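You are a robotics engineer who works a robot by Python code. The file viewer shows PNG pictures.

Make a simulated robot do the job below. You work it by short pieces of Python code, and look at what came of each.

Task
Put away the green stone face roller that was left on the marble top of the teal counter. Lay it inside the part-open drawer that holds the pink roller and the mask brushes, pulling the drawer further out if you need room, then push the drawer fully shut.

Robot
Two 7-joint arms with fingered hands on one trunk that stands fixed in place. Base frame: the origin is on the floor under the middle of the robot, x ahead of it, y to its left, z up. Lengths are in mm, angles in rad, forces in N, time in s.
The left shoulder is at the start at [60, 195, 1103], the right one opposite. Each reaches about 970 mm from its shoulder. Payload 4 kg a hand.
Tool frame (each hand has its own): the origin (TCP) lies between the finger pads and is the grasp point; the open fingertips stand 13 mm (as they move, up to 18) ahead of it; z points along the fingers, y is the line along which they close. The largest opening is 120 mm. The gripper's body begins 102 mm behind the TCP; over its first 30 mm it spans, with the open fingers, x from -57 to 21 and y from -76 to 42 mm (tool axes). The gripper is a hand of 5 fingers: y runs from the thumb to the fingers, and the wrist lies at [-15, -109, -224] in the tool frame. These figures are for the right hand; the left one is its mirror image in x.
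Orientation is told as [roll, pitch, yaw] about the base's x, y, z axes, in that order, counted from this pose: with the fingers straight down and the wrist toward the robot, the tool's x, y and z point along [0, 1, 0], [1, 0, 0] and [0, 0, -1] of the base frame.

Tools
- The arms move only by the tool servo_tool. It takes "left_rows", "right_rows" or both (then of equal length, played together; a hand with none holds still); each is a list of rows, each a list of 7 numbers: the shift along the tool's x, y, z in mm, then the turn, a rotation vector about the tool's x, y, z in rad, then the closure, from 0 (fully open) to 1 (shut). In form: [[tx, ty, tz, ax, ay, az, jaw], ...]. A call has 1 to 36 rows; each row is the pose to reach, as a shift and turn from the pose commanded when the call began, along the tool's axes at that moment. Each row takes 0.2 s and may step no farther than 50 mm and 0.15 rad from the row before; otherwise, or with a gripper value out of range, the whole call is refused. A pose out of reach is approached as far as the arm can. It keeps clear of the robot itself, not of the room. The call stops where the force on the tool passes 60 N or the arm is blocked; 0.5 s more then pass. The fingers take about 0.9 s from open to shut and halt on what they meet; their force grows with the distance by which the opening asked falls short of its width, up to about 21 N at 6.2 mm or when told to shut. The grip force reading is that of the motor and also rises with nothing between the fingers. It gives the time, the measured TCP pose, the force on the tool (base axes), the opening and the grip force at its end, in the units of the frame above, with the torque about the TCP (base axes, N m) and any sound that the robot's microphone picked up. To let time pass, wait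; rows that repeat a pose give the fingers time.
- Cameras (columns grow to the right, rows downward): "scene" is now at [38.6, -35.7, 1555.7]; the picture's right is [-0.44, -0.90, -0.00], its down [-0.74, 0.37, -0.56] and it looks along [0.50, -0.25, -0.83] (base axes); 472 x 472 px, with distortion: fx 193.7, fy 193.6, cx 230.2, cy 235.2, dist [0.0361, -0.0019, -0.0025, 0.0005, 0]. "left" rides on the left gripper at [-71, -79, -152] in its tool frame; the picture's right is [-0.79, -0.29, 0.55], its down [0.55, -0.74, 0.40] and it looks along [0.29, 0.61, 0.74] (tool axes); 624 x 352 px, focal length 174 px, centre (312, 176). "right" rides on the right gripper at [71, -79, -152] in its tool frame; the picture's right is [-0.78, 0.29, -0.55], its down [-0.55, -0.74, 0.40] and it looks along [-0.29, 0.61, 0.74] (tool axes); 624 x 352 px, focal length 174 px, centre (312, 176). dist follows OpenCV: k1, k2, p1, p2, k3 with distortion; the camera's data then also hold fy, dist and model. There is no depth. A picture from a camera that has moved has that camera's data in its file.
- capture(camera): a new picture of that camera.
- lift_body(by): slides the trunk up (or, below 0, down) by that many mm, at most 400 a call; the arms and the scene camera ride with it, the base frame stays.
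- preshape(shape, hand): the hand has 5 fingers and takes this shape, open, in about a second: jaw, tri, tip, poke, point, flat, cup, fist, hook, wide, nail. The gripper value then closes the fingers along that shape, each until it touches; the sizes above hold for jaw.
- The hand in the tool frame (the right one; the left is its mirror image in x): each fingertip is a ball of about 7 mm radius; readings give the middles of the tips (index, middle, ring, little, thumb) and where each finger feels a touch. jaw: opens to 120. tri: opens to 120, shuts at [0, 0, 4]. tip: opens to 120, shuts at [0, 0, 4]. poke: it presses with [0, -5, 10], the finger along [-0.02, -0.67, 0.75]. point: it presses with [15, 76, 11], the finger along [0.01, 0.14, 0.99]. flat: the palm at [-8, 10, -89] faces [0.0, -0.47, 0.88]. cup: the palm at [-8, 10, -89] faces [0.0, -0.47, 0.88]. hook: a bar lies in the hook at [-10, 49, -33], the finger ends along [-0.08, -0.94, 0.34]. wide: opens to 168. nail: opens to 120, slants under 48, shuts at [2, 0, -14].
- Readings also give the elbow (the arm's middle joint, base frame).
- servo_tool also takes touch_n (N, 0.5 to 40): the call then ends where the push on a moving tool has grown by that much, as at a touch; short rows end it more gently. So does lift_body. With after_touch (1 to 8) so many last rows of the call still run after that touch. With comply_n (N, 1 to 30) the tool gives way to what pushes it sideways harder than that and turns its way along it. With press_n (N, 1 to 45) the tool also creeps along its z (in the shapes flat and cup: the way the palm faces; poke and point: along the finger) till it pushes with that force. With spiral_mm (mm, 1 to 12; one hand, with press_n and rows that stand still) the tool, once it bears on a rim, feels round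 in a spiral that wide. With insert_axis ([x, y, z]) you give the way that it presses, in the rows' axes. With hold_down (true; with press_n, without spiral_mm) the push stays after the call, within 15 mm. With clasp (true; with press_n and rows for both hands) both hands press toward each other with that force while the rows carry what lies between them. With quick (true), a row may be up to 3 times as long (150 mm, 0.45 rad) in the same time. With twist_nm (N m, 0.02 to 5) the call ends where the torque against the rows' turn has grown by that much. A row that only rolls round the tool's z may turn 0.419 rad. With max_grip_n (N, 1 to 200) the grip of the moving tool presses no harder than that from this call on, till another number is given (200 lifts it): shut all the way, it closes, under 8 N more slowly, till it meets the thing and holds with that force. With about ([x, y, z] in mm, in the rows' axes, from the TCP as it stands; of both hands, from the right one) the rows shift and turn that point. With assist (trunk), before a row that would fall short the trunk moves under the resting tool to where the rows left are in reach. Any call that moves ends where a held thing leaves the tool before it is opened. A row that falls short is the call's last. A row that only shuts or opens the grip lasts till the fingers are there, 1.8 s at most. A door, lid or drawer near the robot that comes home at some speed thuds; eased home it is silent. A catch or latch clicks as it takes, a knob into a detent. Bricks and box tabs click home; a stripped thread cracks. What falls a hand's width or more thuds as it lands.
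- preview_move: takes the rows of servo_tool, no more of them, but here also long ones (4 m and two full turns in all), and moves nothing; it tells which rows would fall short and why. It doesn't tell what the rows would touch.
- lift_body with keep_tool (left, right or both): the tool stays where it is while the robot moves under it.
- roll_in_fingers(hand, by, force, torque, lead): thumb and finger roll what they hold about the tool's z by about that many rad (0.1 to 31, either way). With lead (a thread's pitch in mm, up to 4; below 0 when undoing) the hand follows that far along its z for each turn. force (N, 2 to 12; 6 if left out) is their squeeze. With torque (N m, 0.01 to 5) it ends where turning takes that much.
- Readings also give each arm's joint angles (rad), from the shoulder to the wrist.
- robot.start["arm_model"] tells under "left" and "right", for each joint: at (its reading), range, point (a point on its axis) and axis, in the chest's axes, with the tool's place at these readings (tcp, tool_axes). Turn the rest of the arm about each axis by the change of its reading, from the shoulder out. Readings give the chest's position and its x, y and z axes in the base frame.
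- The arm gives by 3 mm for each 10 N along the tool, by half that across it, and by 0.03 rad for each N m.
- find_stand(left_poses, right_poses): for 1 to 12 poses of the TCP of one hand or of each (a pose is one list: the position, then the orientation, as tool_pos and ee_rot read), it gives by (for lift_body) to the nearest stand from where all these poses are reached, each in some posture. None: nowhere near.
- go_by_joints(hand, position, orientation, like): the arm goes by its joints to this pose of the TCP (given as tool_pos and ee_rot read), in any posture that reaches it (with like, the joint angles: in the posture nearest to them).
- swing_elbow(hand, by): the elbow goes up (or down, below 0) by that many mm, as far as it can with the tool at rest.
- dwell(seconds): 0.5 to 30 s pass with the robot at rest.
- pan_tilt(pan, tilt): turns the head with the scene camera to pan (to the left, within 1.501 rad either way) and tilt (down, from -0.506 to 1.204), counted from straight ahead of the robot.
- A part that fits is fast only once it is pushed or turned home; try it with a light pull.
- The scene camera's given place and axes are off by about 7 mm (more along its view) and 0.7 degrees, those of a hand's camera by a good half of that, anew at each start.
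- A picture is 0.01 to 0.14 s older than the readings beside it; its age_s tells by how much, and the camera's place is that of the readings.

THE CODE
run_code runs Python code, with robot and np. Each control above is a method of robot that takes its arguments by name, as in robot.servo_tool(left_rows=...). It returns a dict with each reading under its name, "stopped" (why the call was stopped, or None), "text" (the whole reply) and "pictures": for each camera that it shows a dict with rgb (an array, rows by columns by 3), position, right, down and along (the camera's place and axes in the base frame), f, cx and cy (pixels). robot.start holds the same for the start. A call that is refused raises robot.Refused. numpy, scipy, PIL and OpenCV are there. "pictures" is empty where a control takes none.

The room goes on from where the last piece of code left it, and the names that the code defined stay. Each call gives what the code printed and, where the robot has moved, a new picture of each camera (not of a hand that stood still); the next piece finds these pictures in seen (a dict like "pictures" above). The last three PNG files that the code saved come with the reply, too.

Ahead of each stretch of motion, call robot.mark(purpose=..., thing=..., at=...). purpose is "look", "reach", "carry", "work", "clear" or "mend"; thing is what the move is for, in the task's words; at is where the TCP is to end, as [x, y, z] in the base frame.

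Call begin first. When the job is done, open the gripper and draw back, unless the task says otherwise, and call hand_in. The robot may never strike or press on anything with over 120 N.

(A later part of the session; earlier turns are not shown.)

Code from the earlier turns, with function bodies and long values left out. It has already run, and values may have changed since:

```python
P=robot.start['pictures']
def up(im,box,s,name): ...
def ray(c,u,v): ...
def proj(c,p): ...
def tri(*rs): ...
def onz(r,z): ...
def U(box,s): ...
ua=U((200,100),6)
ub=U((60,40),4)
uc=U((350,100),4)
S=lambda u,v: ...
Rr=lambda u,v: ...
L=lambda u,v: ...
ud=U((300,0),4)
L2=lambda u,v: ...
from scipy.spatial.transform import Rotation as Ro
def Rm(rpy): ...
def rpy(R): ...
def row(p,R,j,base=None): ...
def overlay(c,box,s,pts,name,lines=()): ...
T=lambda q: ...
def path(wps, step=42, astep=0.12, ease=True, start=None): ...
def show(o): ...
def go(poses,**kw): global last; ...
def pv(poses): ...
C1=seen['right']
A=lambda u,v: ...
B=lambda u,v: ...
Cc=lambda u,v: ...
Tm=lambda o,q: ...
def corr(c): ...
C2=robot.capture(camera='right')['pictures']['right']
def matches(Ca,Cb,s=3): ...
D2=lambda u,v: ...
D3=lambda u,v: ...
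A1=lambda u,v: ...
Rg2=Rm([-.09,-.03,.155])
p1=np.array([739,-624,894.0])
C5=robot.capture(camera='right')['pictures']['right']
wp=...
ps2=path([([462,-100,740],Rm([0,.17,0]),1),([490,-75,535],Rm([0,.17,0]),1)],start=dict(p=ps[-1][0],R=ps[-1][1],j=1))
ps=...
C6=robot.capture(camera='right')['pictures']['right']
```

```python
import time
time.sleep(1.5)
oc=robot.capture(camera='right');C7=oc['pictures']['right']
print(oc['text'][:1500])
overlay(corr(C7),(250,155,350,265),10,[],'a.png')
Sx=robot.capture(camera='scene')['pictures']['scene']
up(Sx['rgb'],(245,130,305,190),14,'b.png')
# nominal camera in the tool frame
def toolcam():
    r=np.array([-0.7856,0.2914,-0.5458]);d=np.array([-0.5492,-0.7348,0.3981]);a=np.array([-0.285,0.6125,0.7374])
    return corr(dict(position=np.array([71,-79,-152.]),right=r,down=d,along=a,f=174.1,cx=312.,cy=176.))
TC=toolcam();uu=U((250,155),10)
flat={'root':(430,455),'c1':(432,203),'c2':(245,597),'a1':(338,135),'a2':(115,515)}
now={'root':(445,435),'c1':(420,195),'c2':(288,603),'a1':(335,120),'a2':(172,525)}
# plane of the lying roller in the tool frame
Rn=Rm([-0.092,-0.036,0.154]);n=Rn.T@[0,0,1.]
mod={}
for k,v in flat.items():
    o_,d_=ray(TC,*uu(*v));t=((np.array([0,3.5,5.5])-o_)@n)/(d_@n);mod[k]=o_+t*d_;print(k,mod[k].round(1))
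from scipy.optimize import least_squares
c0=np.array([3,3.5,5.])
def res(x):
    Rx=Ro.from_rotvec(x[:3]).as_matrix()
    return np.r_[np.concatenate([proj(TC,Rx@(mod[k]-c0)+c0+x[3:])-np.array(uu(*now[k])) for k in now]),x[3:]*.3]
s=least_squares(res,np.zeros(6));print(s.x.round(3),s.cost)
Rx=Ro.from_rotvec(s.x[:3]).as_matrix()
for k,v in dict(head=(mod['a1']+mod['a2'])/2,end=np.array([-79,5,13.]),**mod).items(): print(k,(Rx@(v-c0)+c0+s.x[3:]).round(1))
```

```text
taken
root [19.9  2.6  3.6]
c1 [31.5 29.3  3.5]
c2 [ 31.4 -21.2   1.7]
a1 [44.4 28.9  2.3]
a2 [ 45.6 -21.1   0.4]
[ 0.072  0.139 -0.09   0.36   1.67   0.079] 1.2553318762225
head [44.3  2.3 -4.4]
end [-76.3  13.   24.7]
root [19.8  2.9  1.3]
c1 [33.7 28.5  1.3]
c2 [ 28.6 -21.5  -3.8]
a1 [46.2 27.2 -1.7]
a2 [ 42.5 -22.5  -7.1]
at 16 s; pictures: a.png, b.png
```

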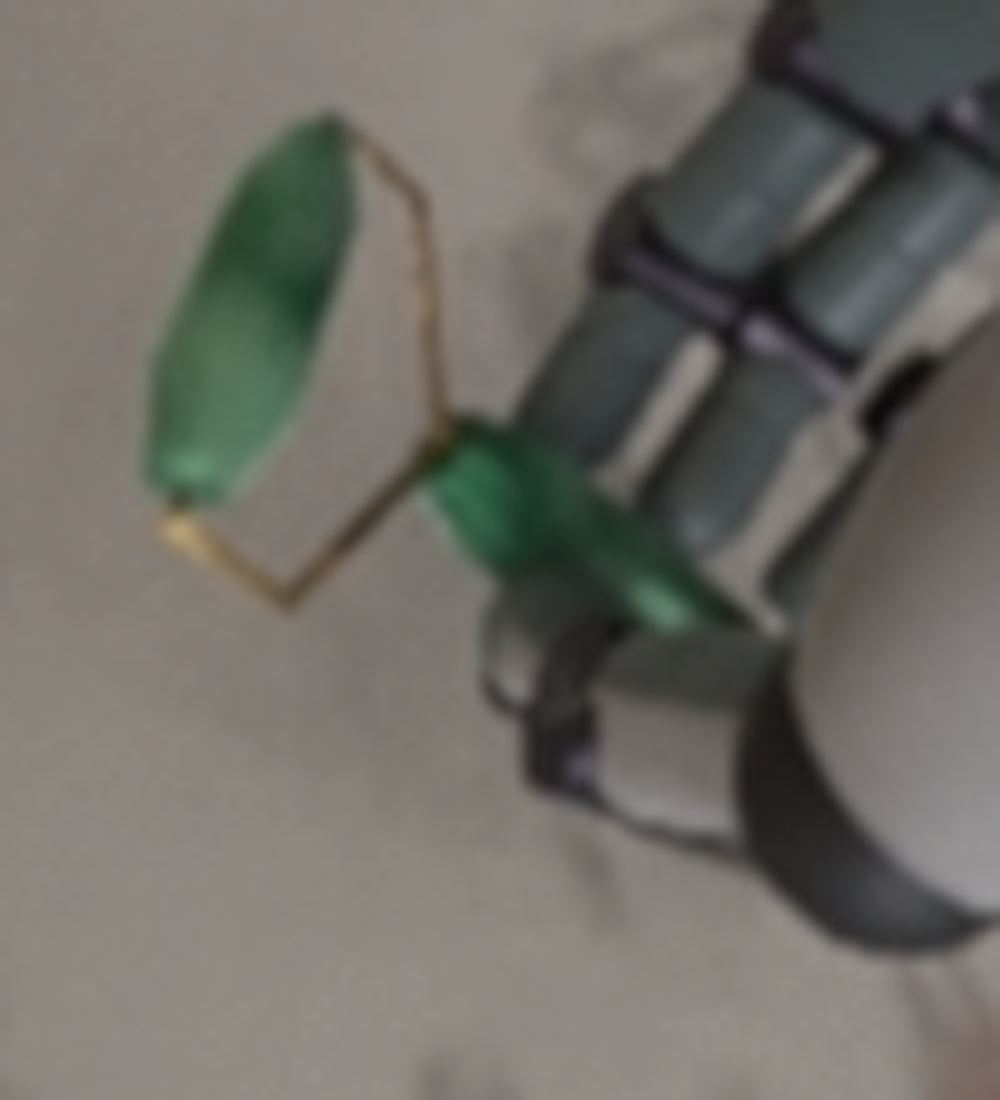

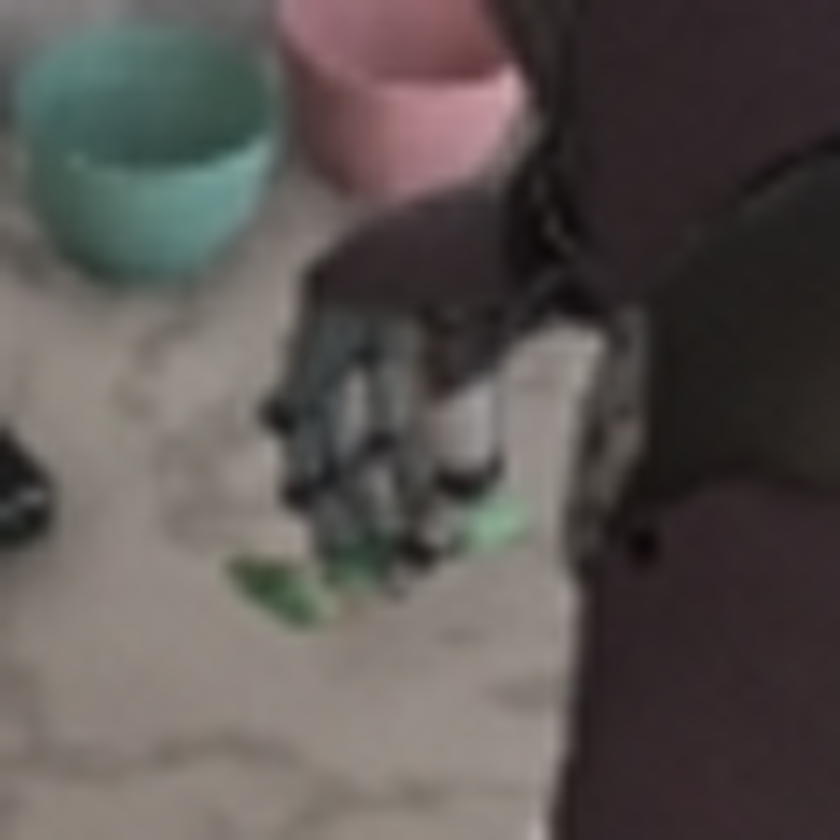

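```python
wp=[([520,-440,938],Rm([-.08,.06,.06]),1),([478,-350,905],Rm([-.08,.11,.02]),1),([466,-270,850],Rm([-.08,.14,0]),1)]
ps=path(wp,step=32)
pv(ps)
o=go(ps)
```

```text
15 every row is in reach
right fingertips at the last pose, as now bent (base frame): [[480.0, -263.0, 841.0], [480.0, -281.0, 843.0], [478.0, -296.0, 849.0], [482.0, -310.0, 864.0], [456.0, -270.0, 846.0]]
time: 19.9
right_tool_pos: [465.4, -269.1, 848.0]
right_ee_rot: [-0.076, 0.134, -0.001]
right_contact_force: [0.8, 0.3, -0.7]
right_torque: [0.02, 0.0, 0.02]
right_opening: 11.2
right_grasp_force: 12.4
right_shape: jaw
right_fingertips: [[5.7, 14.2, 5.4], [-11.3, 14.7, 3.8], [-27.0, 11.7, -0.5], [-42.1, 12.0, -14.6], [-0.1, -9.5, 3.8]]
right_touch: [[5.5, 11.5, 6.0], [-12.0, 9.7, 8.9], -, -, [-0.2, -4.3, 4.4]]
right_joint angles: [-0.539, 0.532, -0.66, 2.29, 0.532, -0.136, -0.63]
right_elbow: [245.4, -215.2, 1412.0]
right joints allow a turn about the tool's z of: [0.175, -4.189]
trunk travel left (down, up): [-534.0, 56.0]
chest position: [1.7, -1.6, 1111.4]
chest axes: [[1.0, 0.0, -0.0016], [0.0, 1.0, 0.0009], [0.0016, -0.0009, 1.0]]
head pan, tilt: [-0.459, 0.976]
at 20 s; pictures: scene, right
```

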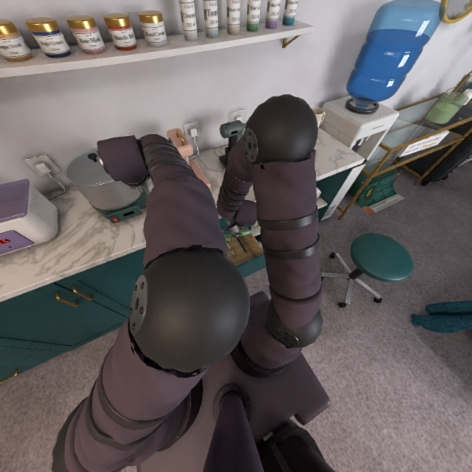

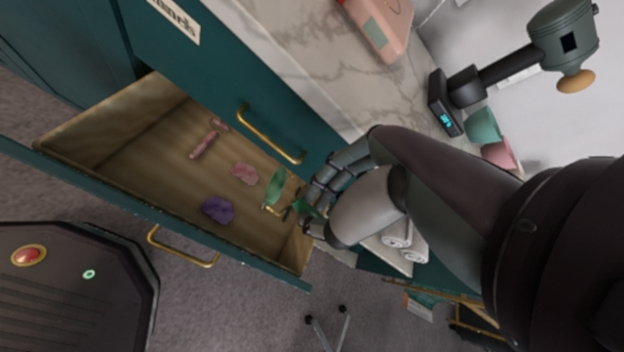

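```python
C8=seen['right'];L8=robot.capture(camera='left')['pictures']['left']
overlay(corr(C8),(250,155,350,265),10,[],'a.png')
up(C8['rgb'],(0,40,330,300),4,'b.png')
up(L8['rgb'],(350,100,624,352),4,'c.png')
print(L8['position'],C8['position'])
```

```text
[ 476.5  -80.9 1253.5] [ 408.2 -186.  1002.9]
at 20 s; pictures: a.png, b.png, c.png
```

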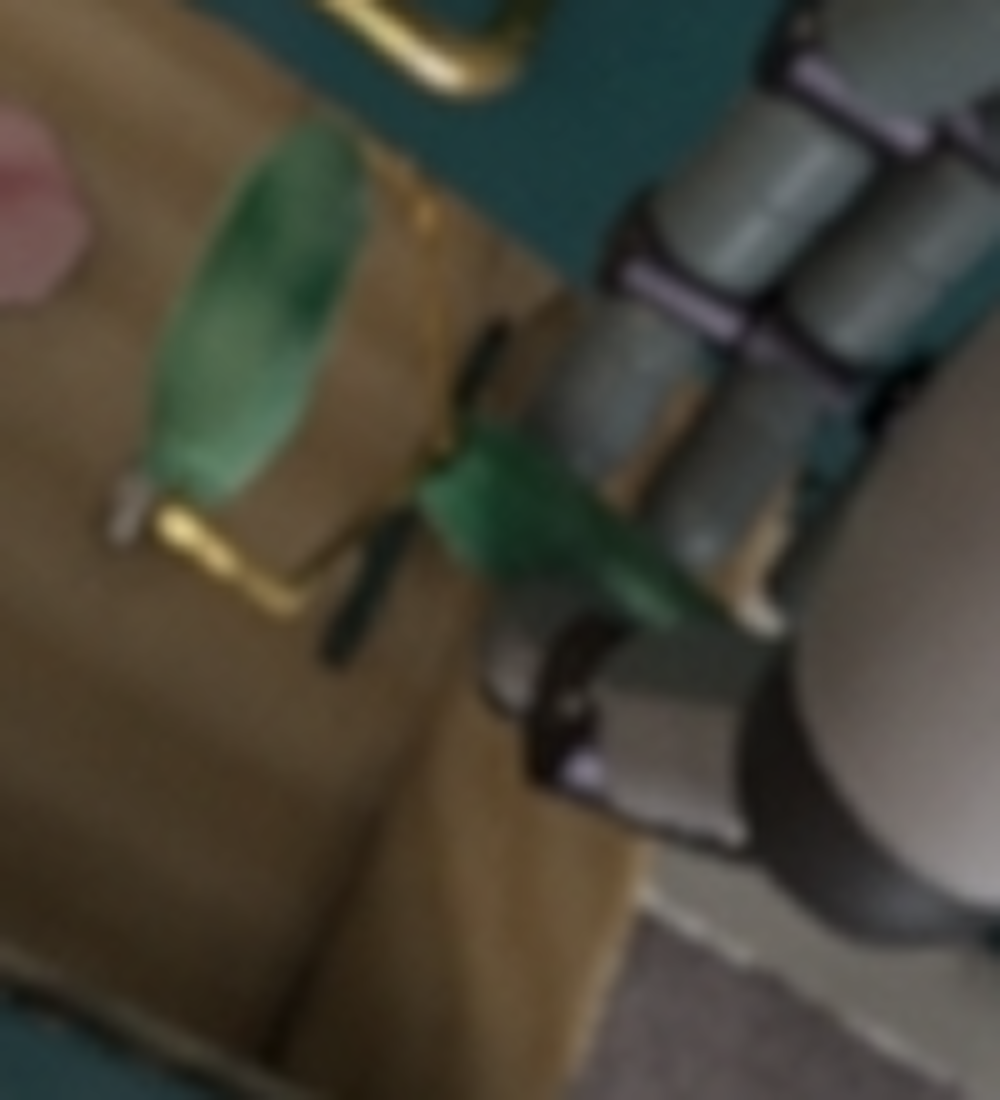

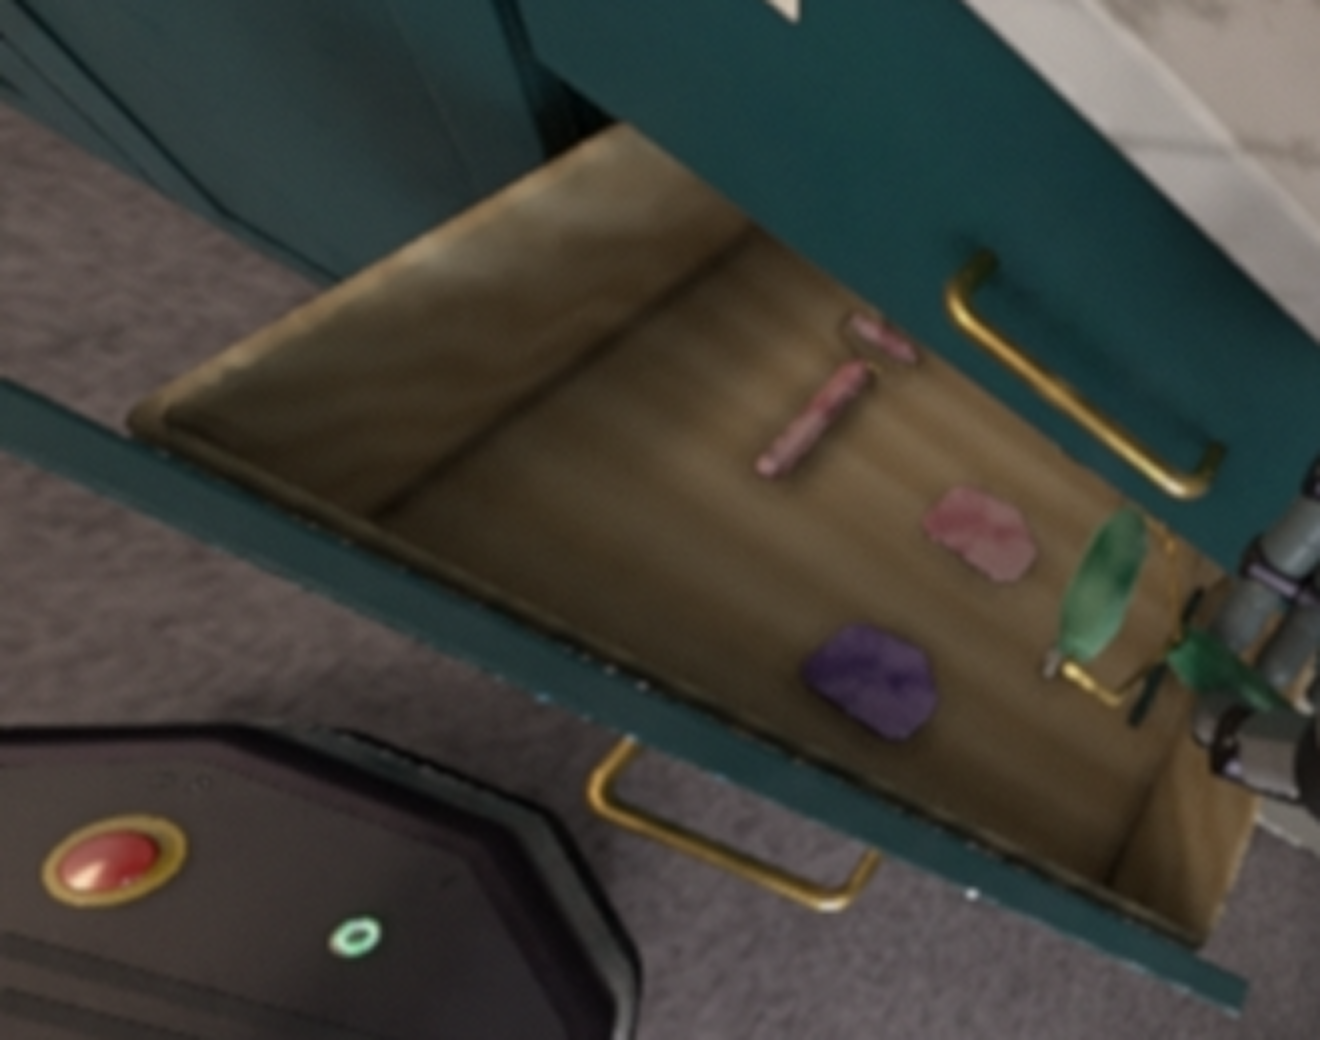

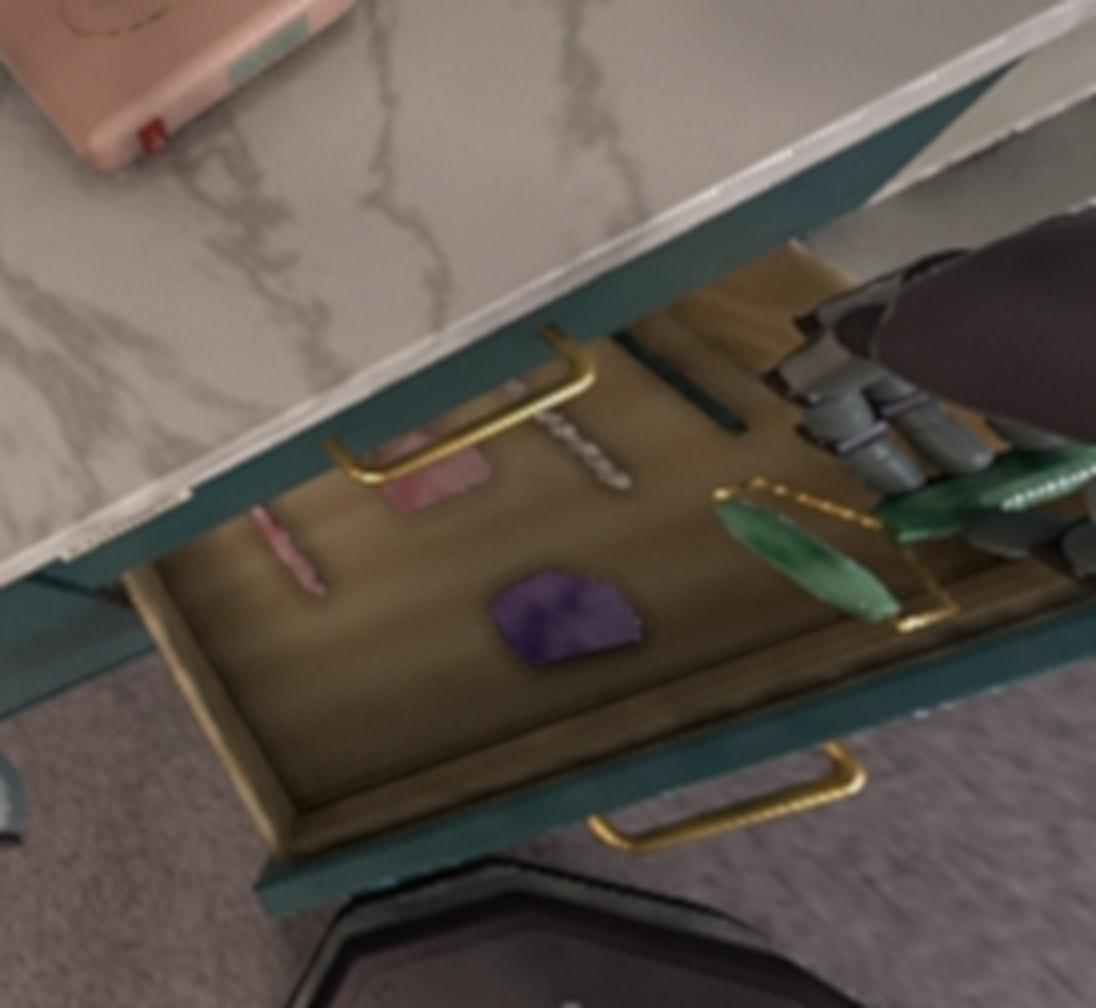

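```python
ue=U((0,40),4);ubb=U((200,20),6);ucc=U((0,140),5)
cams={'R0':(P['right'],'r'),'R1':(C1,'r'),'R8':(C8,'r'),'L':(P['left'],'l'),'S':(P['scene'],'s'),'R2':(C2,'r')}
obs={
'lowL':{'R0':ub(380,610),'L':uc(630,848),'R8':ue(597,795)},
'lowR':{'R0':ub(510,682),'L':uc(857,780),'R8':ue(835,902)},
'upL':{'R0':ub(558,340),'L':uc(365,480),'R8':ue(955,302)},
'upR':{'R0':ub(688,425),'L':uc(585,378),'R8':ue(1190,490)},
'postL':{'R0':ub(572,320),'L':uc(331,442),'R8':ue(988,263)},
'postR':{'R0':ub(702,410),'L':uc(545,332),'R8':ue(1215,452)},
'pinkend':{'R0':ub(477,462),'L':uc(320,595),'R8':ue(765,469)},
'pinkhead':{'R0':ub(552,386),'R8':ue(882,338)},
'purple':{'R0':ub(545,581),'L':uc(563,617),'R8':ue(872,682)},
'gua':{'R0':ub(618,503),'R8':ue(982,535)},
'dark':{'R0':ub(727,620),'L':uc(742,432),'R8':ue(1135,720),'S':ua(275,910),'R1':ucc(412,518)},
'white':{'R0':ub(664,586),'L':uc(625,487),'R8':ue(1050,672),'S':ua(209,938),'R1':ucc(210,420)},
'boxLF':{'R0':ub(187,403),'L':uc(278,853),'R8':ue(126,423)},
'boxRF':{'R0':ub(742,695),'R8':ue(1203,948)},
'panTL':{'R0':ub(110,392),'L':uc(255,890)},
'panTR':{'R0':ub(752,718),'R8':ue(1240,1015),'S':ua(419,908)},
'upBL':{'R0':ub(358,250),'R8':ue(540,62)},
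'estop':{'R0':ub(62,730),'R8':ue(115,860)},
'led':{'R0':ub(203,787),'R8':ue(356,937)},
'dock':{'R0':ub(1003,297),'L':ud(722,177),'R1':ubb(146,428),'S':ua(182,436),'R2':(189,62)},
'disp':{'R0':ub(1048,326),'L':ud(860,72),'R1':ubb(300,557),'S':ua(236,410),'R8':(446,119.5),'R2':(226.5,93.5)},
'ball':{'R0':ub(1259,226),'R1':ubb(1056,270),'S':ua(299,132),'R2':(411,29),'R8':(575,81)},
'switch':{'R0':ub(731,120),'L':uc(152,138)},
'pbase':{'R0':ub(701,106),'L':ud(308,573)},
'vein':{'R0':ub(726,238),'L':ud(572,600)},
}
names=list(obs);X0=np.array([tri(*[ray(cams[c][0],*uv) for c,uv in obs[k].items()])[0] for k in names])
cn=list(cams)
def adj(c,e):
    M=np.array([c['right'],c['down'],c['along']]).T;M2=M@Ro.from_rotvec(e[:3]).as_matrix()
    d=dict(c);d['position']=np.array(c['position'])+M@e[3:];d['right'],d['down'],d['along']=M2.T;return d
def unpack(x):
    m={'r':x[0:6],'l':x[6:12],'s':x[12:18]};pv_=x[18:18+6*len(cn)].reshape(-1,6)
    cs={k:adj(cams[k][0],m[cams[k][1]]+pv_[i]) for i,k in enumerate(cn)}
    return m,pv_,cs,dict(zip(names,x[18+6*len(cn):].reshape(-1,3)))
TC0=dict(TC);TC0['position']=np.array([71,-79,-152.])
tipobs=[([6.2,67,5],U((260,135),6)(355,182)),([-11.3,67,4.8],U((260,135),6)(415,226)),([-27.4,68,0],U((260,135),6)(488,254)),([0,-67,1.5],U((260,135),6)(140,877))]
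def res(x):
    m,pv_,cs,X=unpack(x);r=[]
    for k in names:
        for c,uv in obs[k].items(): r+=list((proj(cs[c],X[k])-uv)/.7)
    for k,(a,t) in {'r':(.005,3),'l':(.005,3),'s':(.008,5)}.items(): r+=list(m[k][:3]/a)+list(m[k][3:]/t)
    r+=list((pv_[:,:3]/.002).ravel())+list((pv_[:,3:]/1.2).ravel())
    for t,uv in tipobs: r+=list((proj(adj(TC0,m['r']),t)-uv)/1.5)
    r+=[(X[k][2]-881)/2 for k in ('dock','vein')]+[(X['pbase'][2]-884)/4]
    r+=[(X['lowL'][2]-X['lowR'][2])/1,(X['upL'][2]-X['upR'][2])/1,(X['dark'][2]-X['white'][2])/1,(X['purple'][2]-X['gua'][2])/1.5,(X['white'][2]-X['gua'][2])/2,(X['pinkend'][2]-X['gua'][2]-3)/2,(X['panTL'][2]-X['panTR'][2])/2,(X['boxLF'][2]-X['boxRF'][2])/2,(X['postL'][2]-X['upL'][2])/1.5,(X['postR'][2]-X['upR'][2])/1.5]
    return np.array(r)
s=least_squares(res,np.r_[np.zeros(18+6*len(cn)),X0.ravel()],loss='soft_l1',x_scale='jac')
m,pv_,cs,X=unpack(s.x);print(s.cost,{k:v.round(3) for k,v in m.items()})
for k in names: print(k,X[k].round(0))
E=lambda u,v:ray(cs['R8'],*ue(u,v));Lc=lambda u,v:ray(cs['L'],*uc(u,v))
zf=X['gua'][2]-3;zr=X['boxLF'][2]
print('floor lines',[onz(r,zf) for r in (E(375,520),E(760,228),E(1112,885),E(1170,760),Lc(300,808),Lc(1000,560))])
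print('purple L',onz(E(803,675),zf+3),onz(Lc(488,605),zf+3))
print('rim inner',[onz(r,zr) for r in (E(165,415),E(1110,888),Lc(298,818),Lc(1090,555))])
print('counter edge',[onz(r,881) for r in (E(1085,0),E(1320,232),Lc(330,390),Lc(900,80))])
```

```text
38.29436921812945 {'r': array([-7.000e-03, -1.000e-03,  0.000e+00, -6.960e-01,  3.710e+00,
       -1.752e+00]), 'l': array([-1.000e-03, -6.000e-03,  1.000e-03,  3.325e+00,  6.890e-01,
        4.524e+00]), 's': array([1.000e-03, 0.000e+00, 3.000e-03, 6.780e-01, 1.490e-01, 1.566e+00])}
lowL [ 365. -148.  583.]
lowR [ 364. -256.  583.]
upL [ 563. -145.  760.]
upR [ 562. -258.  760.]
postL [ 587. -143.  760.]
postR [ 588. -260.  759.]
pinkend [543. -91. 518.]
pinkhead [659. -87. 527.]
purple [ 470. -214.  515.]
gua [ 586. -214.  515.]
dark [ 531. -381.  515.]
white [ 528. -305.  515.]
boxLF [414.  19. 645.]
boxRF [ 415. -421.  645.]
panTL [400.  44. 662.]
panTR [ 395. -444.  663.]
upBL [609.  59. 638.]
estop [218.  60. 254.]
led [218. -60. 254.]
dock [ 811. -415.  884.]
disp [ 804. -470.  896.]
ball [ 895. -567. 1067.]
switch [ 740. -156.  899.]
pbase [ 748. -128.  885.]
vein [ 648. -212.  881.]
floor lines [array([426.6,  11.8, 512.1]), array([678.7,  11.4, 512.1]), array([ 428. , -419.7,  512.1]), array([ 520.8, -420.4,  512.1]), array([421.1,  12.7, 512.1]), array([ 423.2, -413.1,  512.1])]
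purple L [ 453.6 -179.4  515.1] [ 493.9 -182.8  515.1]
rim inner [array([420.4,  14.6, 645.2]), array([ 419.8, -356.4,  645.2]), array([427.2,  -0.9, 645.2]), array([ 424.4, -377.9,  645.2])]
counter edge [array([ 576. , -140.7,  881. ]), array([ 579.2, -219.5,  881. ]), array([ 579.5, -142.1,  881. ]), array([ 583.5, -356.2,  881. ])]
at 20 s; pictures: none, as the robot has not moved
```

```python
Rp=Rm([-.07,.19,-.05])
wp=[([470,-215,770],Rm([-.075,.17,-.02]),1),([477,-150,700],Rp,1),([485,-90,635],Rp,1),([488,-78,590],Rp,1)]
ps=path(wp,step=30)
fin=[(np.array([488,-77,527.]),Rp,1)]
pv(ps);pv(ps+fin)
AM=robot.start['arm_model']['right']
def fk(q):
    pts=[np.array(p,float) for p in AM['point']]+[np.array(AM['tcp'],float)];ax=[np.array(a,float) for a in AM['axis']];R=np.array(AM['tool_axes'],float).T
    for i in range(7):
        Q=Ro.from_rotvec(ax[i]/np.linalg.norm(ax[i])*(q[i]-AM['at'][i])).as_matrix()
        for j in range(i+1,8): pts[j]=pts[i]+Q@(pts[j]-pts[i])
        for j in range(i+1,7): ax[j]=Q@ax[j]
        R=Q@R
    return pts,R
ch=np.array(last['chest position']);lo,hi=np.array(AM['range']).T
def ik(p,R,q0):
    f=lambda q:(lambda a:np.r_[a[0][7]+ch-p,300*Ro.from_matrix(R.T@a[1]).as_rotvec(),2*(q-q0)])(fk(q))
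    return least_squares(f,np.clip(q0,lo+1e-3,hi-1e-3),bounds=(lo,hi)).x
q=np.array(last['right_joint angles'])
for p,R,j in ps+fin:
    q=ik(p,R,q);a=fk(q)[0];print(p.round(),q.round(2),'elbow',(a[3]+ch).round(),'wrist',(a[5]+ch).round())
```

```text
13 every row is in reach
right fingertips at the last pose, as now bent (base frame): [[503.0, -74.0, 579.0], [502.0, -90.0, 582.0], [500.0, -105.0, 588.0], [502.0, -120.0, 603.0], [480.0, -78.0, 586.0]]
14 every row is in reach
right fingertips at the last pose, as now bent (base frame): [[503.0, -73.0, 516.0], [502.0, -89.0, 519.0], [500.0, -105.0, 525.0], [502.0, -119.0, 540.0], [480.0, -77.0, 523.0]]
[ 467. -262.  838.] [-0.51  0.57 -0.62  2.28  0.54 -0.15 -0.62] elbow [ 260. -210. 1405.] wrist [ 391. -259. 1076.]
[ 468. -246.  815.] [-0.46  0.64 -0.54  2.27  0.55 -0.21 -0.58] elbow [ 281. -203. 1390.] wrist [ 395. -243. 1053.]
[ 469. -230.  791.] [-0.43  0.71 -0.47  2.24  0.56 -0.26 -0.55] elbow [ 301. -193. 1373.] wrist [ 398. -227. 1030.]
[ 470. -213.  768.] [-0.41  0.79 -0.42  2.21  0.58 -0.3  -0.52] elbow [ 319. -182. 1355.] wrist [ 401. -210. 1008.]
[ 472. -194.  747.] [-0.41  0.87 -0.39  2.18  0.62 -0.33 -0.5 ] elbow [ 333. -167. 1337.] wrist [ 405. -191.  987.]
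[ 474. -175.  727.] [-0.42  0.94 -0.36  2.13  0.65 -0.35 -0.48] elbow [ 346. -150. 1318.] wrist [ 408. -171.  967.]
[ 476. -156.  706.] [-0.44  1.02 -0.34  2.08  0.69 -0.36 -0.46] elbow [ 356. -132. 1299.] wrist [ 412. -152.  947.]
[ 479. -136.  685.] [-0.45  1.1  -0.32  2.03  0.73 -0.37 -0.45] elbow [ 363. -114. 1279.] wrist [ 415. -132.  926.]
[ 481. -117.  664.] [-0.47  1.17 -0.31  1.97  0.76 -0.38 -0.44] elbow [ 369.  -96. 1258.] wrist [ 417. -113.  905.]
[484. -98. 644.] [-0.49  1.25 -0.3   1.9   0.8  -0.38 -0.43] elbow [ 371.  -78. 1237.] wrist [420. -94. 884.]
[486. -86. 619.] [-0.49  1.32 -0.29  1.83  0.82 -0.38 -0.43] elbow [ 376.  -67. 1213.] wrist [422. -82. 859.]
[487. -81. 600.] [-0.48  1.38 -0.29  1.78  0.82 -0.39 -0.43] elbow [ 380.  -63. 1194.] wrist [423. -77. 840.]
[488. -78. 590.] [-0.47  1.41 -0.28  1.76  0.83 -0.39 -0.43] elbow [ 381.  -60. 1184.] wrist [424. -74. 831.]
[488. -77. 527.] [-0.41  1.57 -0.26  1.6   0.8  -0.42 -0.41] elbow [ 389.  -60. 1122.] wrist [424. -73. 768.]
at 20 s; pictures: scene
```

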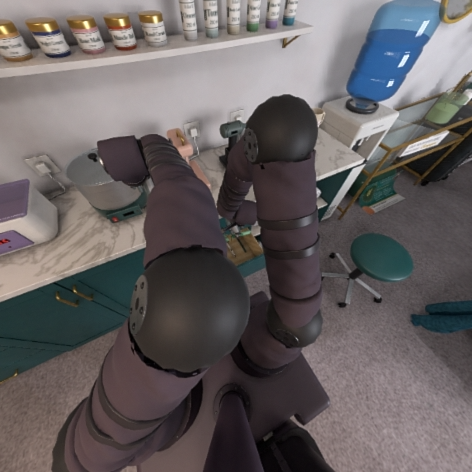

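```python
o=robot.swing_elbow(hand='right',by=-90);last=o
print('\n'.join(l for l in o['text'].split('\n') if not l.startswith('left_')))
pv(ps+fin)
q=np.array(last['right_joint angles'])
for p,R,j in ps+fin:
    q=ik(p,R,q);a=fk(q)[0];print(p.round(),q.round(2),'elbow',(a[3]+ch).round(),'wrist',(a[5]+ch).round())
```

```text
time: 23.1
right_tool_pos: [465.7, -269.1, 847.6]
right_ee_rot: [-0.078, 0.134, -0.001]
right_contact_force: [-0.5, 0.5, -1.1]
right_torque: [0.03, 0.01, 0.02]
right_opening: 10.1
right_grasp_force: 12.4
right_shape: jaw
right_fingertips: [[5.7, 14.2, 5.4], [-11.3, 14.7, 3.8], [-27.0, 11.7, -0.5], [-42.1, 12.0, -14.6], [0.5, -10.2, 3.5]]
right_touch: [[4.5, 9.9, 5.2], [-13.7, 9.6, 8.8], -, -, [-0.5, -4.5, 3.7]]
right_joint angles: [0.794, 0.466, 0.658, 2.189, 1.393, -0.496, -1.941]
right_elbow: [205.6, -407.7, 1352.2]
right hand out of reach, approached as far as the arm can: row 1
trunk travel left (down, up): [-534.0, 56.0]
chest position: [1.7, -2.1, 1111.8]
chest axes: [[1.0, 0.0, -0.0015], [0.0, 1.0, 0.0014], [0.0015, -0.0014, 1.0]]
head pan, tilt: [-0.459, 0.976]
14 every row is in reach
right fingertips at the last pose, as now bent (base frame): [[503.0, -73.0, 516.0], [502.0, -89.0, 519.0], [500.0, -105.0, 525.0], [502.0, -119.0, 540.0], [479.0, -77.0, 522.0]]
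[ 467. -262.  838.] [ 0.78  0.51  0.65  2.18  1.36 -0.52 -1.91] elbow [ 218. -409. 1346.] wrist [ 391. -259. 1076.]
[ 468. -246.  815.] [ 0.74  0.6   0.65  2.17  1.26 -0.6  -1.79] elbow [ 242. -414. 1324.] wrist [ 395. -243. 1053.]
[ 469. -230.  791.] [ 0.7   0.69  0.65  2.16  1.18 -0.66 -1.71] elbow [ 265. -415. 1300.] wrist [ 398. -227. 1030.]
[ 470. -213.  768.] [ 0.67  0.78  0.64  2.14  1.12 -0.72 -1.64] elbow [ 287. -414. 1276.] wrist [ 401. -210. 1008.]
[ 472. -194.  747.] [ 0.63  0.87  0.64  2.11  1.07 -0.78 -1.58] elbow [ 308. -408. 1252.] wrist [ 405. -191.  987.]
[ 474. -175.  727.] [ 0.59  0.96  0.63  2.08  1.03 -0.83 -1.54] elbow [ 327. -399. 1228.] wrist [ 408. -171.  967.]
[ 476. -156.  706.] [ 0.56  1.04  0.62  2.04  1.   -0.88 -1.5 ] elbow [ 344. -388. 1204.] wrist [ 412. -152.  947.]
[ 479. -136.  685.] [ 0.52  1.12  0.61  1.99  0.97 -0.91 -1.46] elbow [ 359. -375. 1180.] wrist [ 415. -132.  926.]
[ 481. -117.  664.] [ 0.49  1.2   0.6   1.94  0.94 -0.94 -1.44] elbow [ 371. -360. 1158.] wrist [ 417. -113.  905.]
[484. -98. 644.] [ 0.45  1.28  0.59  1.89  0.91 -0.96 -1.42] elbow [ 382. -344. 1135.] wrist [420. -94. 884.]
[486. -86. 619.] [ 0.43  1.35  0.57  1.83  0.88 -0.96 -1.4 ] elbow [ 388. -331. 1112.] wrist [422. -82. 859.]
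[487. -81. 600.] [ 0.42  1.4   0.56  1.78  0.85 -0.96 -1.4 ] elbow [ 391. -324. 1095.] wrist [423. -77. 840.]
[488. -78. 590.] [ 0.42  1.43  0.55  1.76  0.84 -0.96 -1.39] elbow [ 392. -320. 1087.] wrist [424. -74. 831.]
[488. -77. 527.] [ 0.42  1.57  0.5   1.61  0.75 -0.91 -1.38] elbow [ 390. -304. 1038.] wrist [424. -73. 768.]
at 23 s; pictures: scene
```

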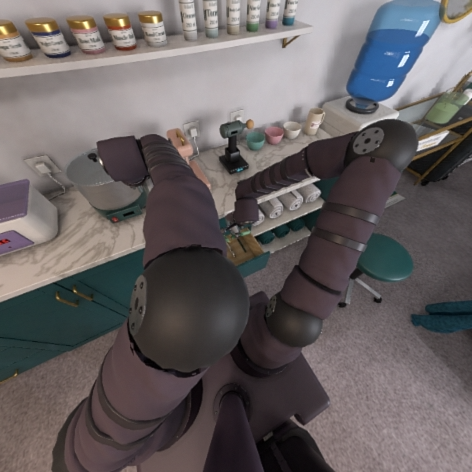

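```python
C9=robot.capture(camera='right')['pictures']['right'];L9=robot.capture(camera='left')['pictures']['left']
overlay(corr(C9),(250,155,350,265),10,[],'a.png')
up(L9['rgb'],(510,170,624,280),9,'b.png')
up(L8['rgb'],(510,170,624,280),9,'c.png')
```

```text
at 23 s; pictures: a.png, b.png, c.png
```

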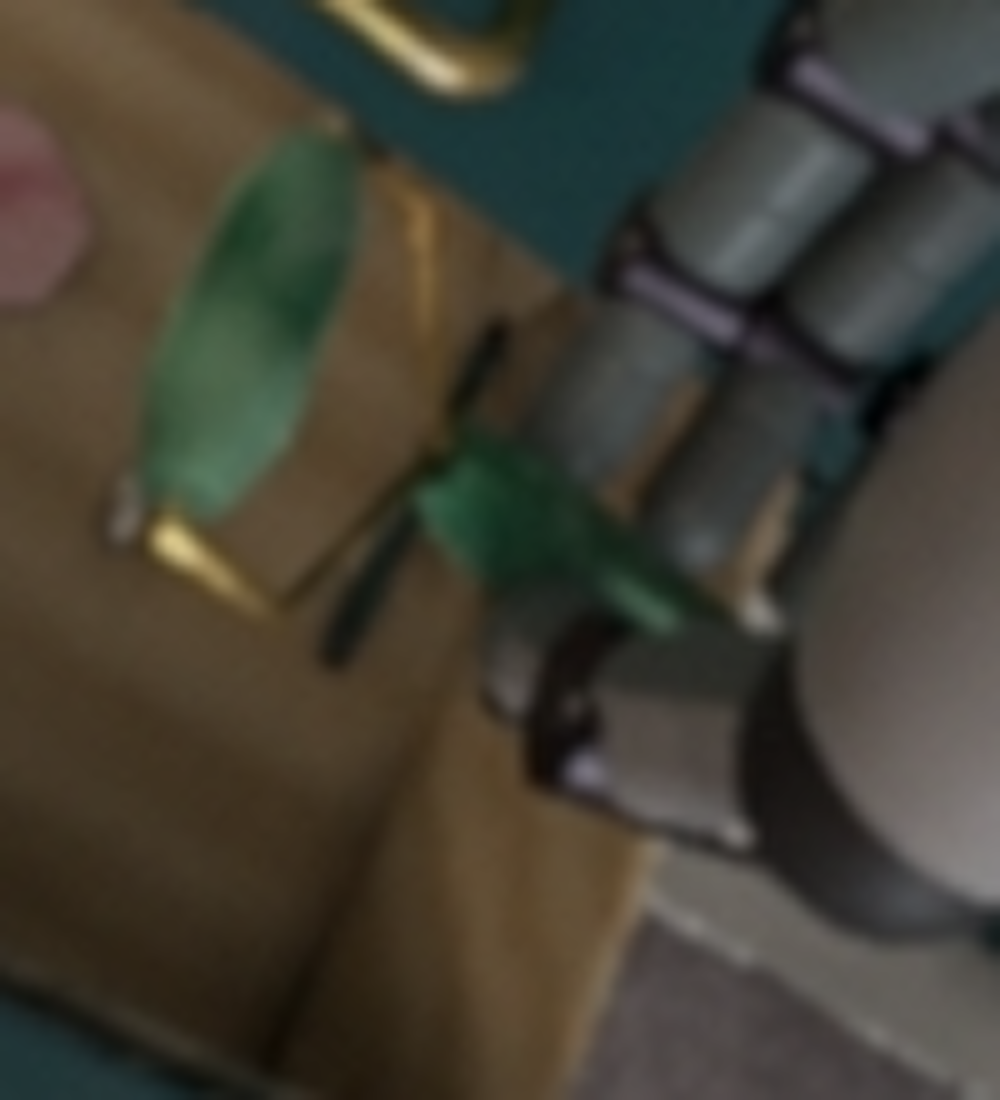

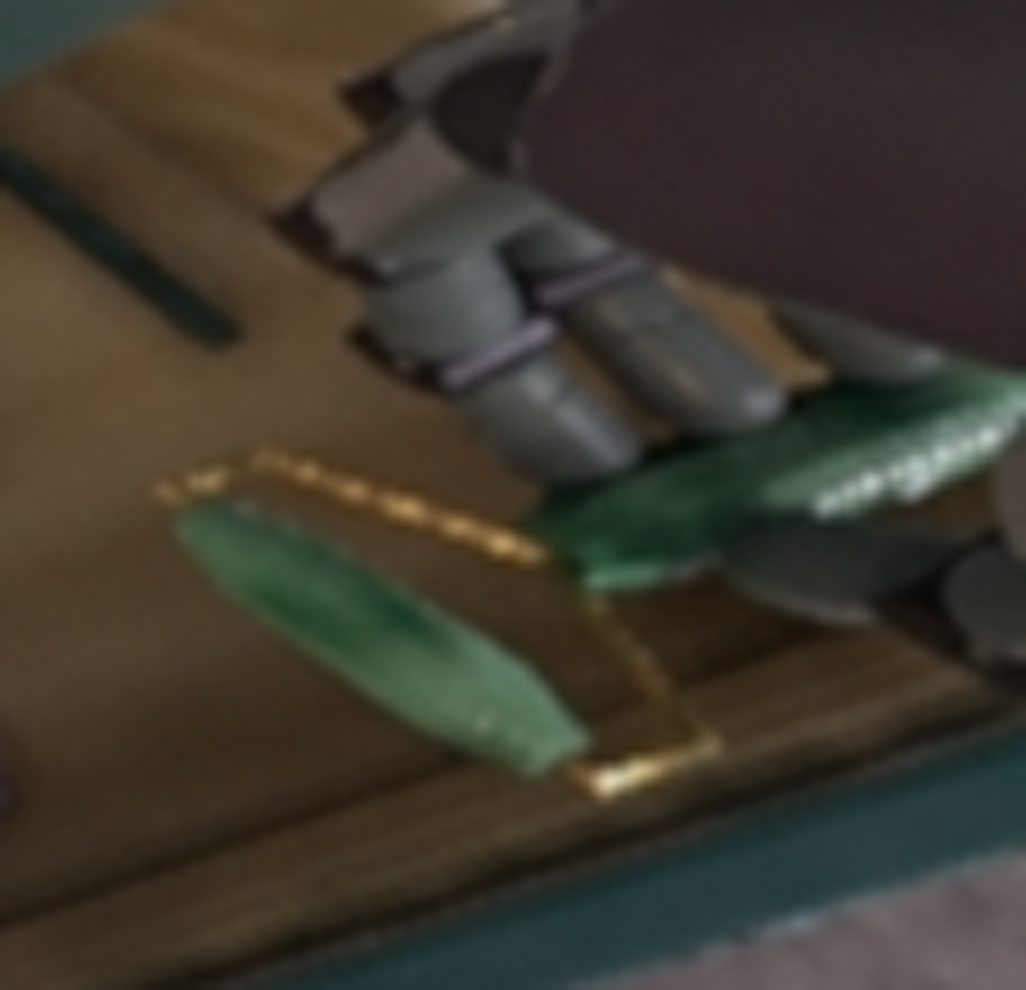

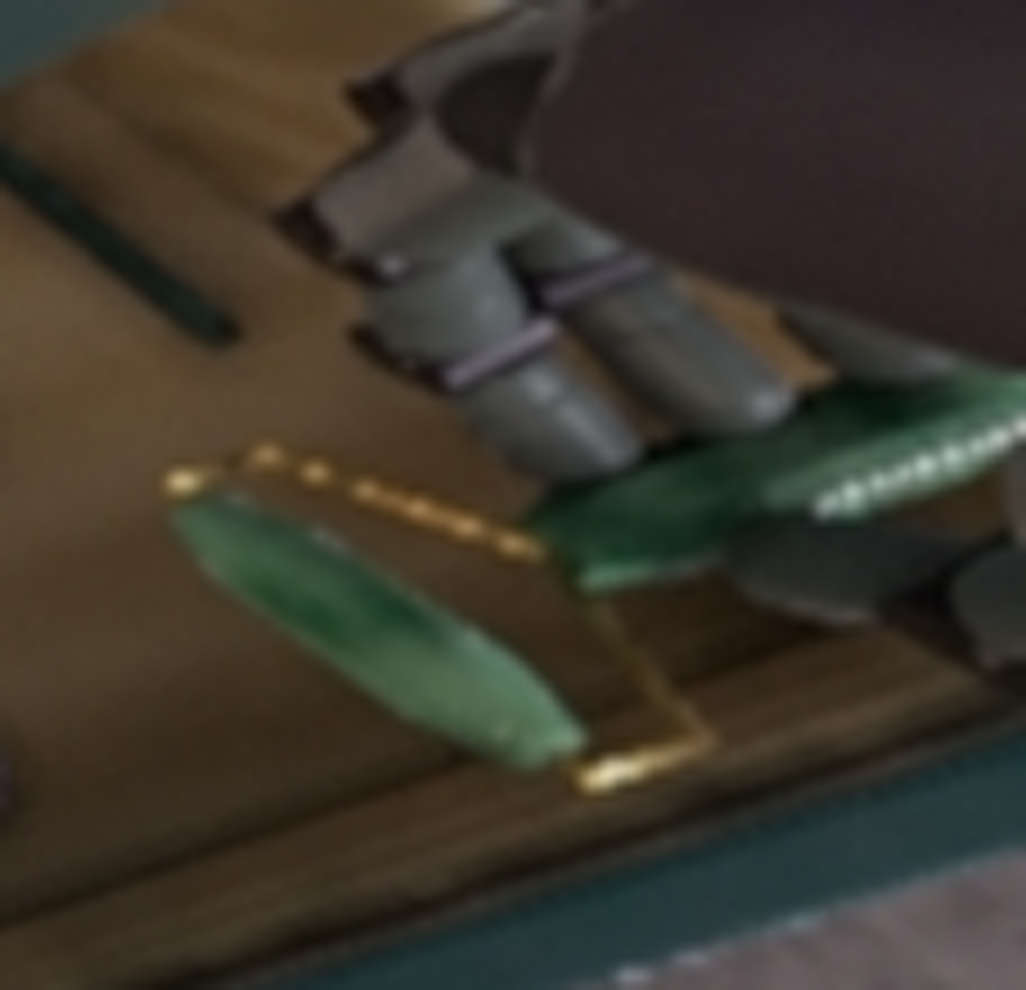

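```python
o=go(ps)
C10=robot.capture(camera='right')['pictures']['right'];L10=robot.capture(camera='left')['pictures']['left']
up(C10['rgb'],(100,40,420,352),3.4,'a.png')
up(L10['rgb'],(330,140,624,352),4,'b.png')
```

```text
time: 26.1
right_tool_pos: [489.5, -78.3, 588.2]
right_ee_rot: [-0.073, 0.188, -0.053]
right_contact_force: [-0.1, 0.2, -0.8]
right_torque: [0.01, -0.03, 0.01]
right_opening: 10.2
right_grasp_force: 12.1
right_shape: jaw
right_fingertips: [[5.8, 13.1, 3.6], [-10.8, 14.8, 4.3], [-27.0, 11.7, -0.5], [-42.1, 12.0, -14.6], [-1.5, -10.6, 4.0]]
right_touch: [[5.3, 10.0, 5.0], [-13.0, 11.5, 10.1], -, -, [0.0, -5.3, 3.8]]
right_joint angles: [0.412, 1.424, 0.545, 1.758, 0.834, -0.956, -1.382]
right_elbow: [392.3, -317.1, 1086.5]
right joints allow a turn about the tool's z of: [5.411, -4.189]
trunk travel left (down, up): [-534.0, 56.0]
chest position: [2.3, -0.9, 1111.0]
chest axes: [[1.0, 0.0, -0.0019], [0.0, 1.0, 0.0008], [0.0019, -0.0008, 1.0]]
head pan, tilt: [-0.459, 0.976]
at 26 s; pictures: scene, right, a.png, b.png
```

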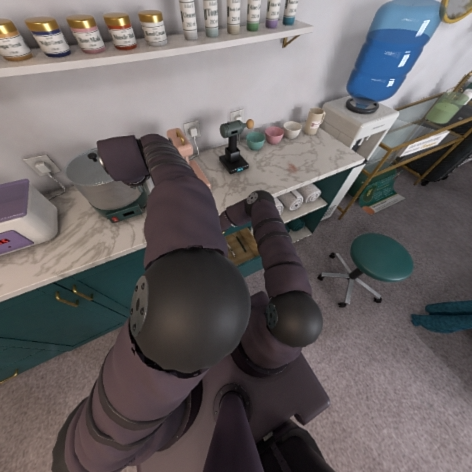

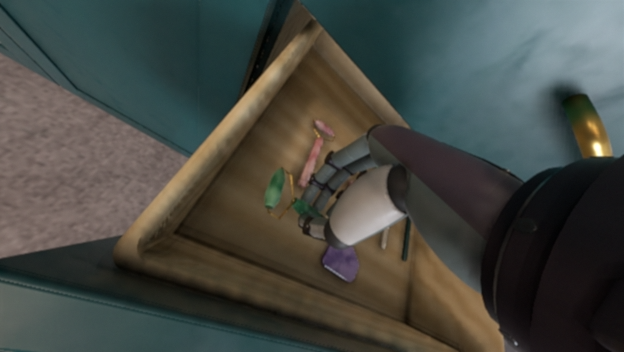

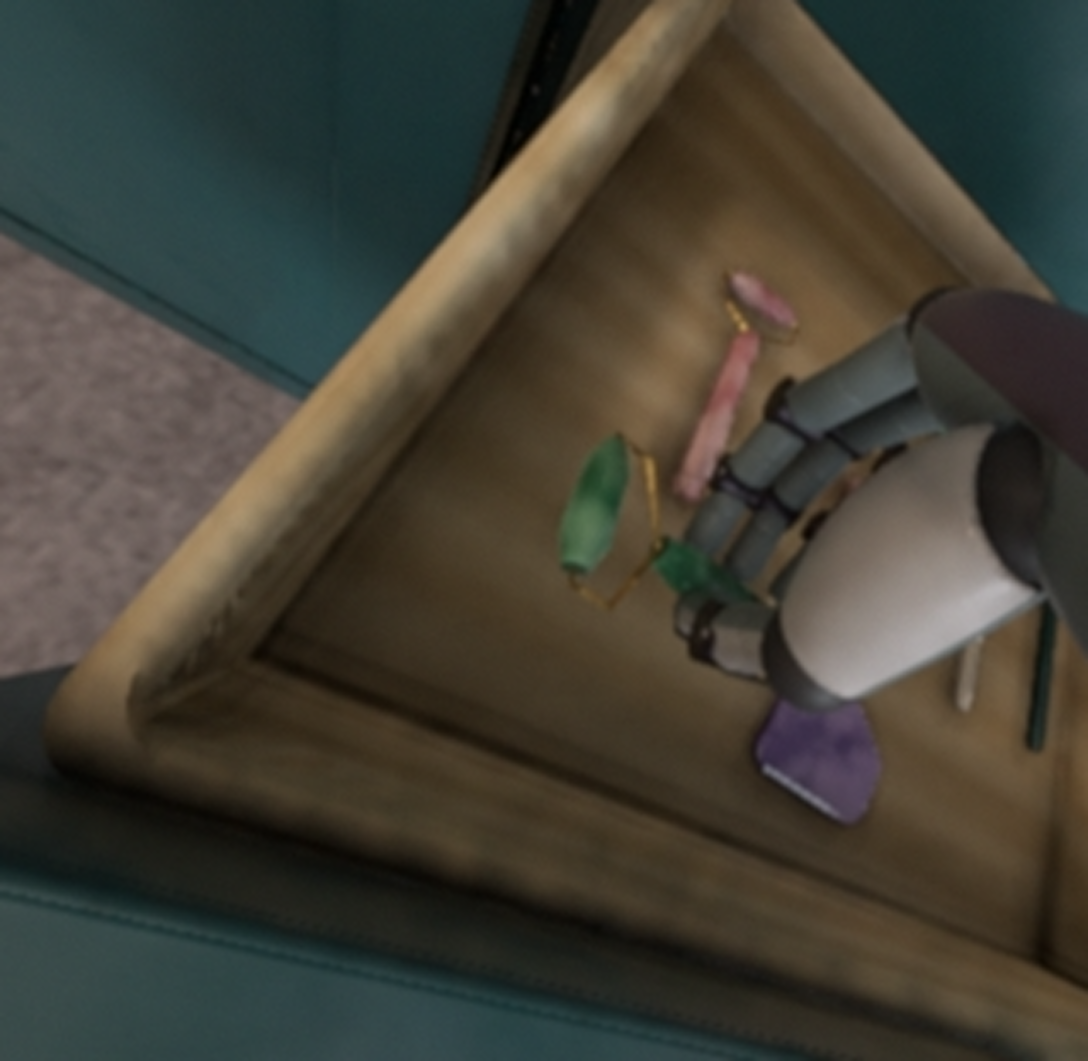

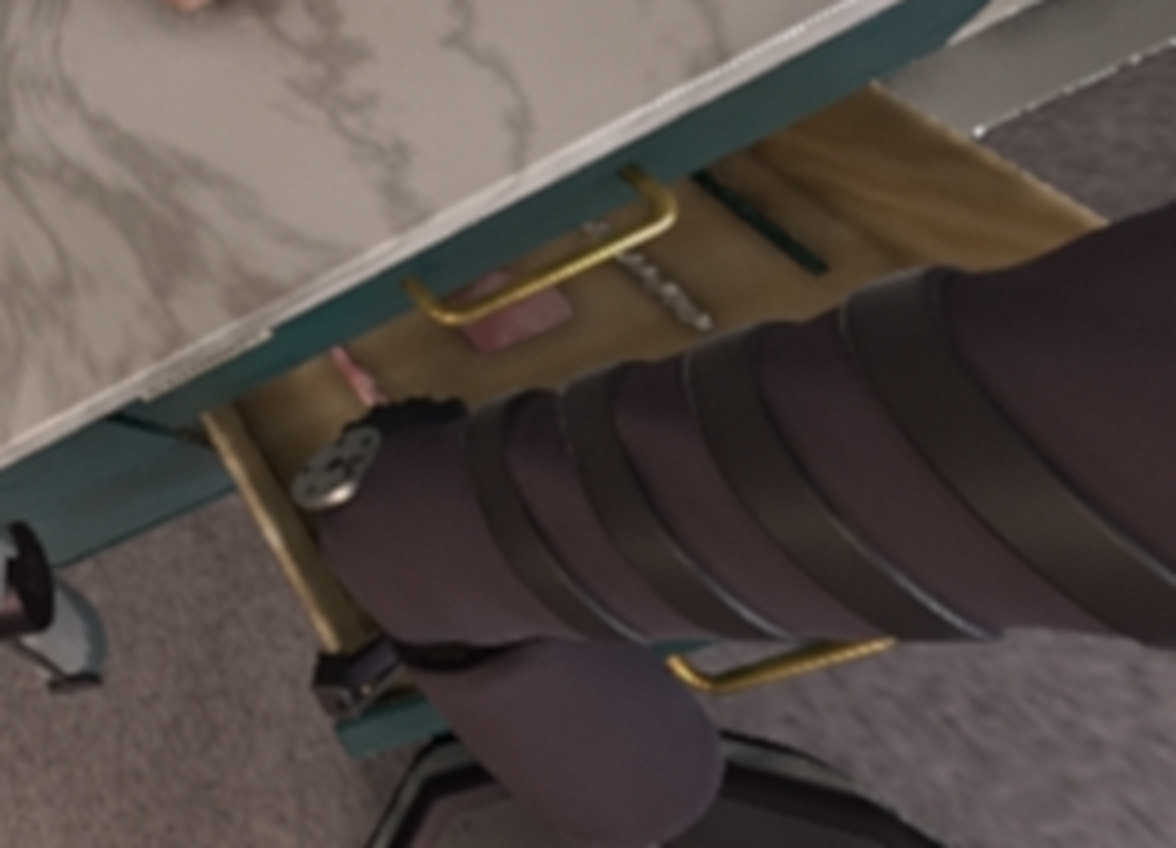

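```python
c10=adj(C10,m['r']);uF=U((100,40),3.4);F=lambda u,v:ray(c10,*uF(u,v))
print('pink end',tri(F(688,492),E(765,469)),'purple',tri(F(820,757),E(872,682)),'dark',tri(F(1036,747),E(1135,720)),'box corner',tri(F(55,752),E(126,423)))
print([onz(r,512) for r in (F(255,657),F(1045,962),F(720,35))],onz(F(760,745),515))
ps=[(np.array([488,-76,z]),Rp,1) for z in (577,563,552,545)]
ps+=[(np.array([488,-76,z]),Rp,1) for z in (541,537,533,530,527,524,521,518)]
```

```text
pink end (array([544.4, -89.7, 511.7]), [1.3, 1.3]) purple (array([ 467.7, -213.2,  506.2]), [1.7, 1.7]) dark (array([ 531.5, -381.9,  508.1]), [2.2, 2.2]) box corner (array([413.3,  21.2, 640.3]), [0.6, 0.6])
[array([418.9,  16.3, 512. ]), array([ 421.1, -406.8,  512. ]), array([802. ,  12.9, 512. ])] [ 458.3 -169.9  515. ]
at 26 s; pictures: none, as the robot has not moved
```

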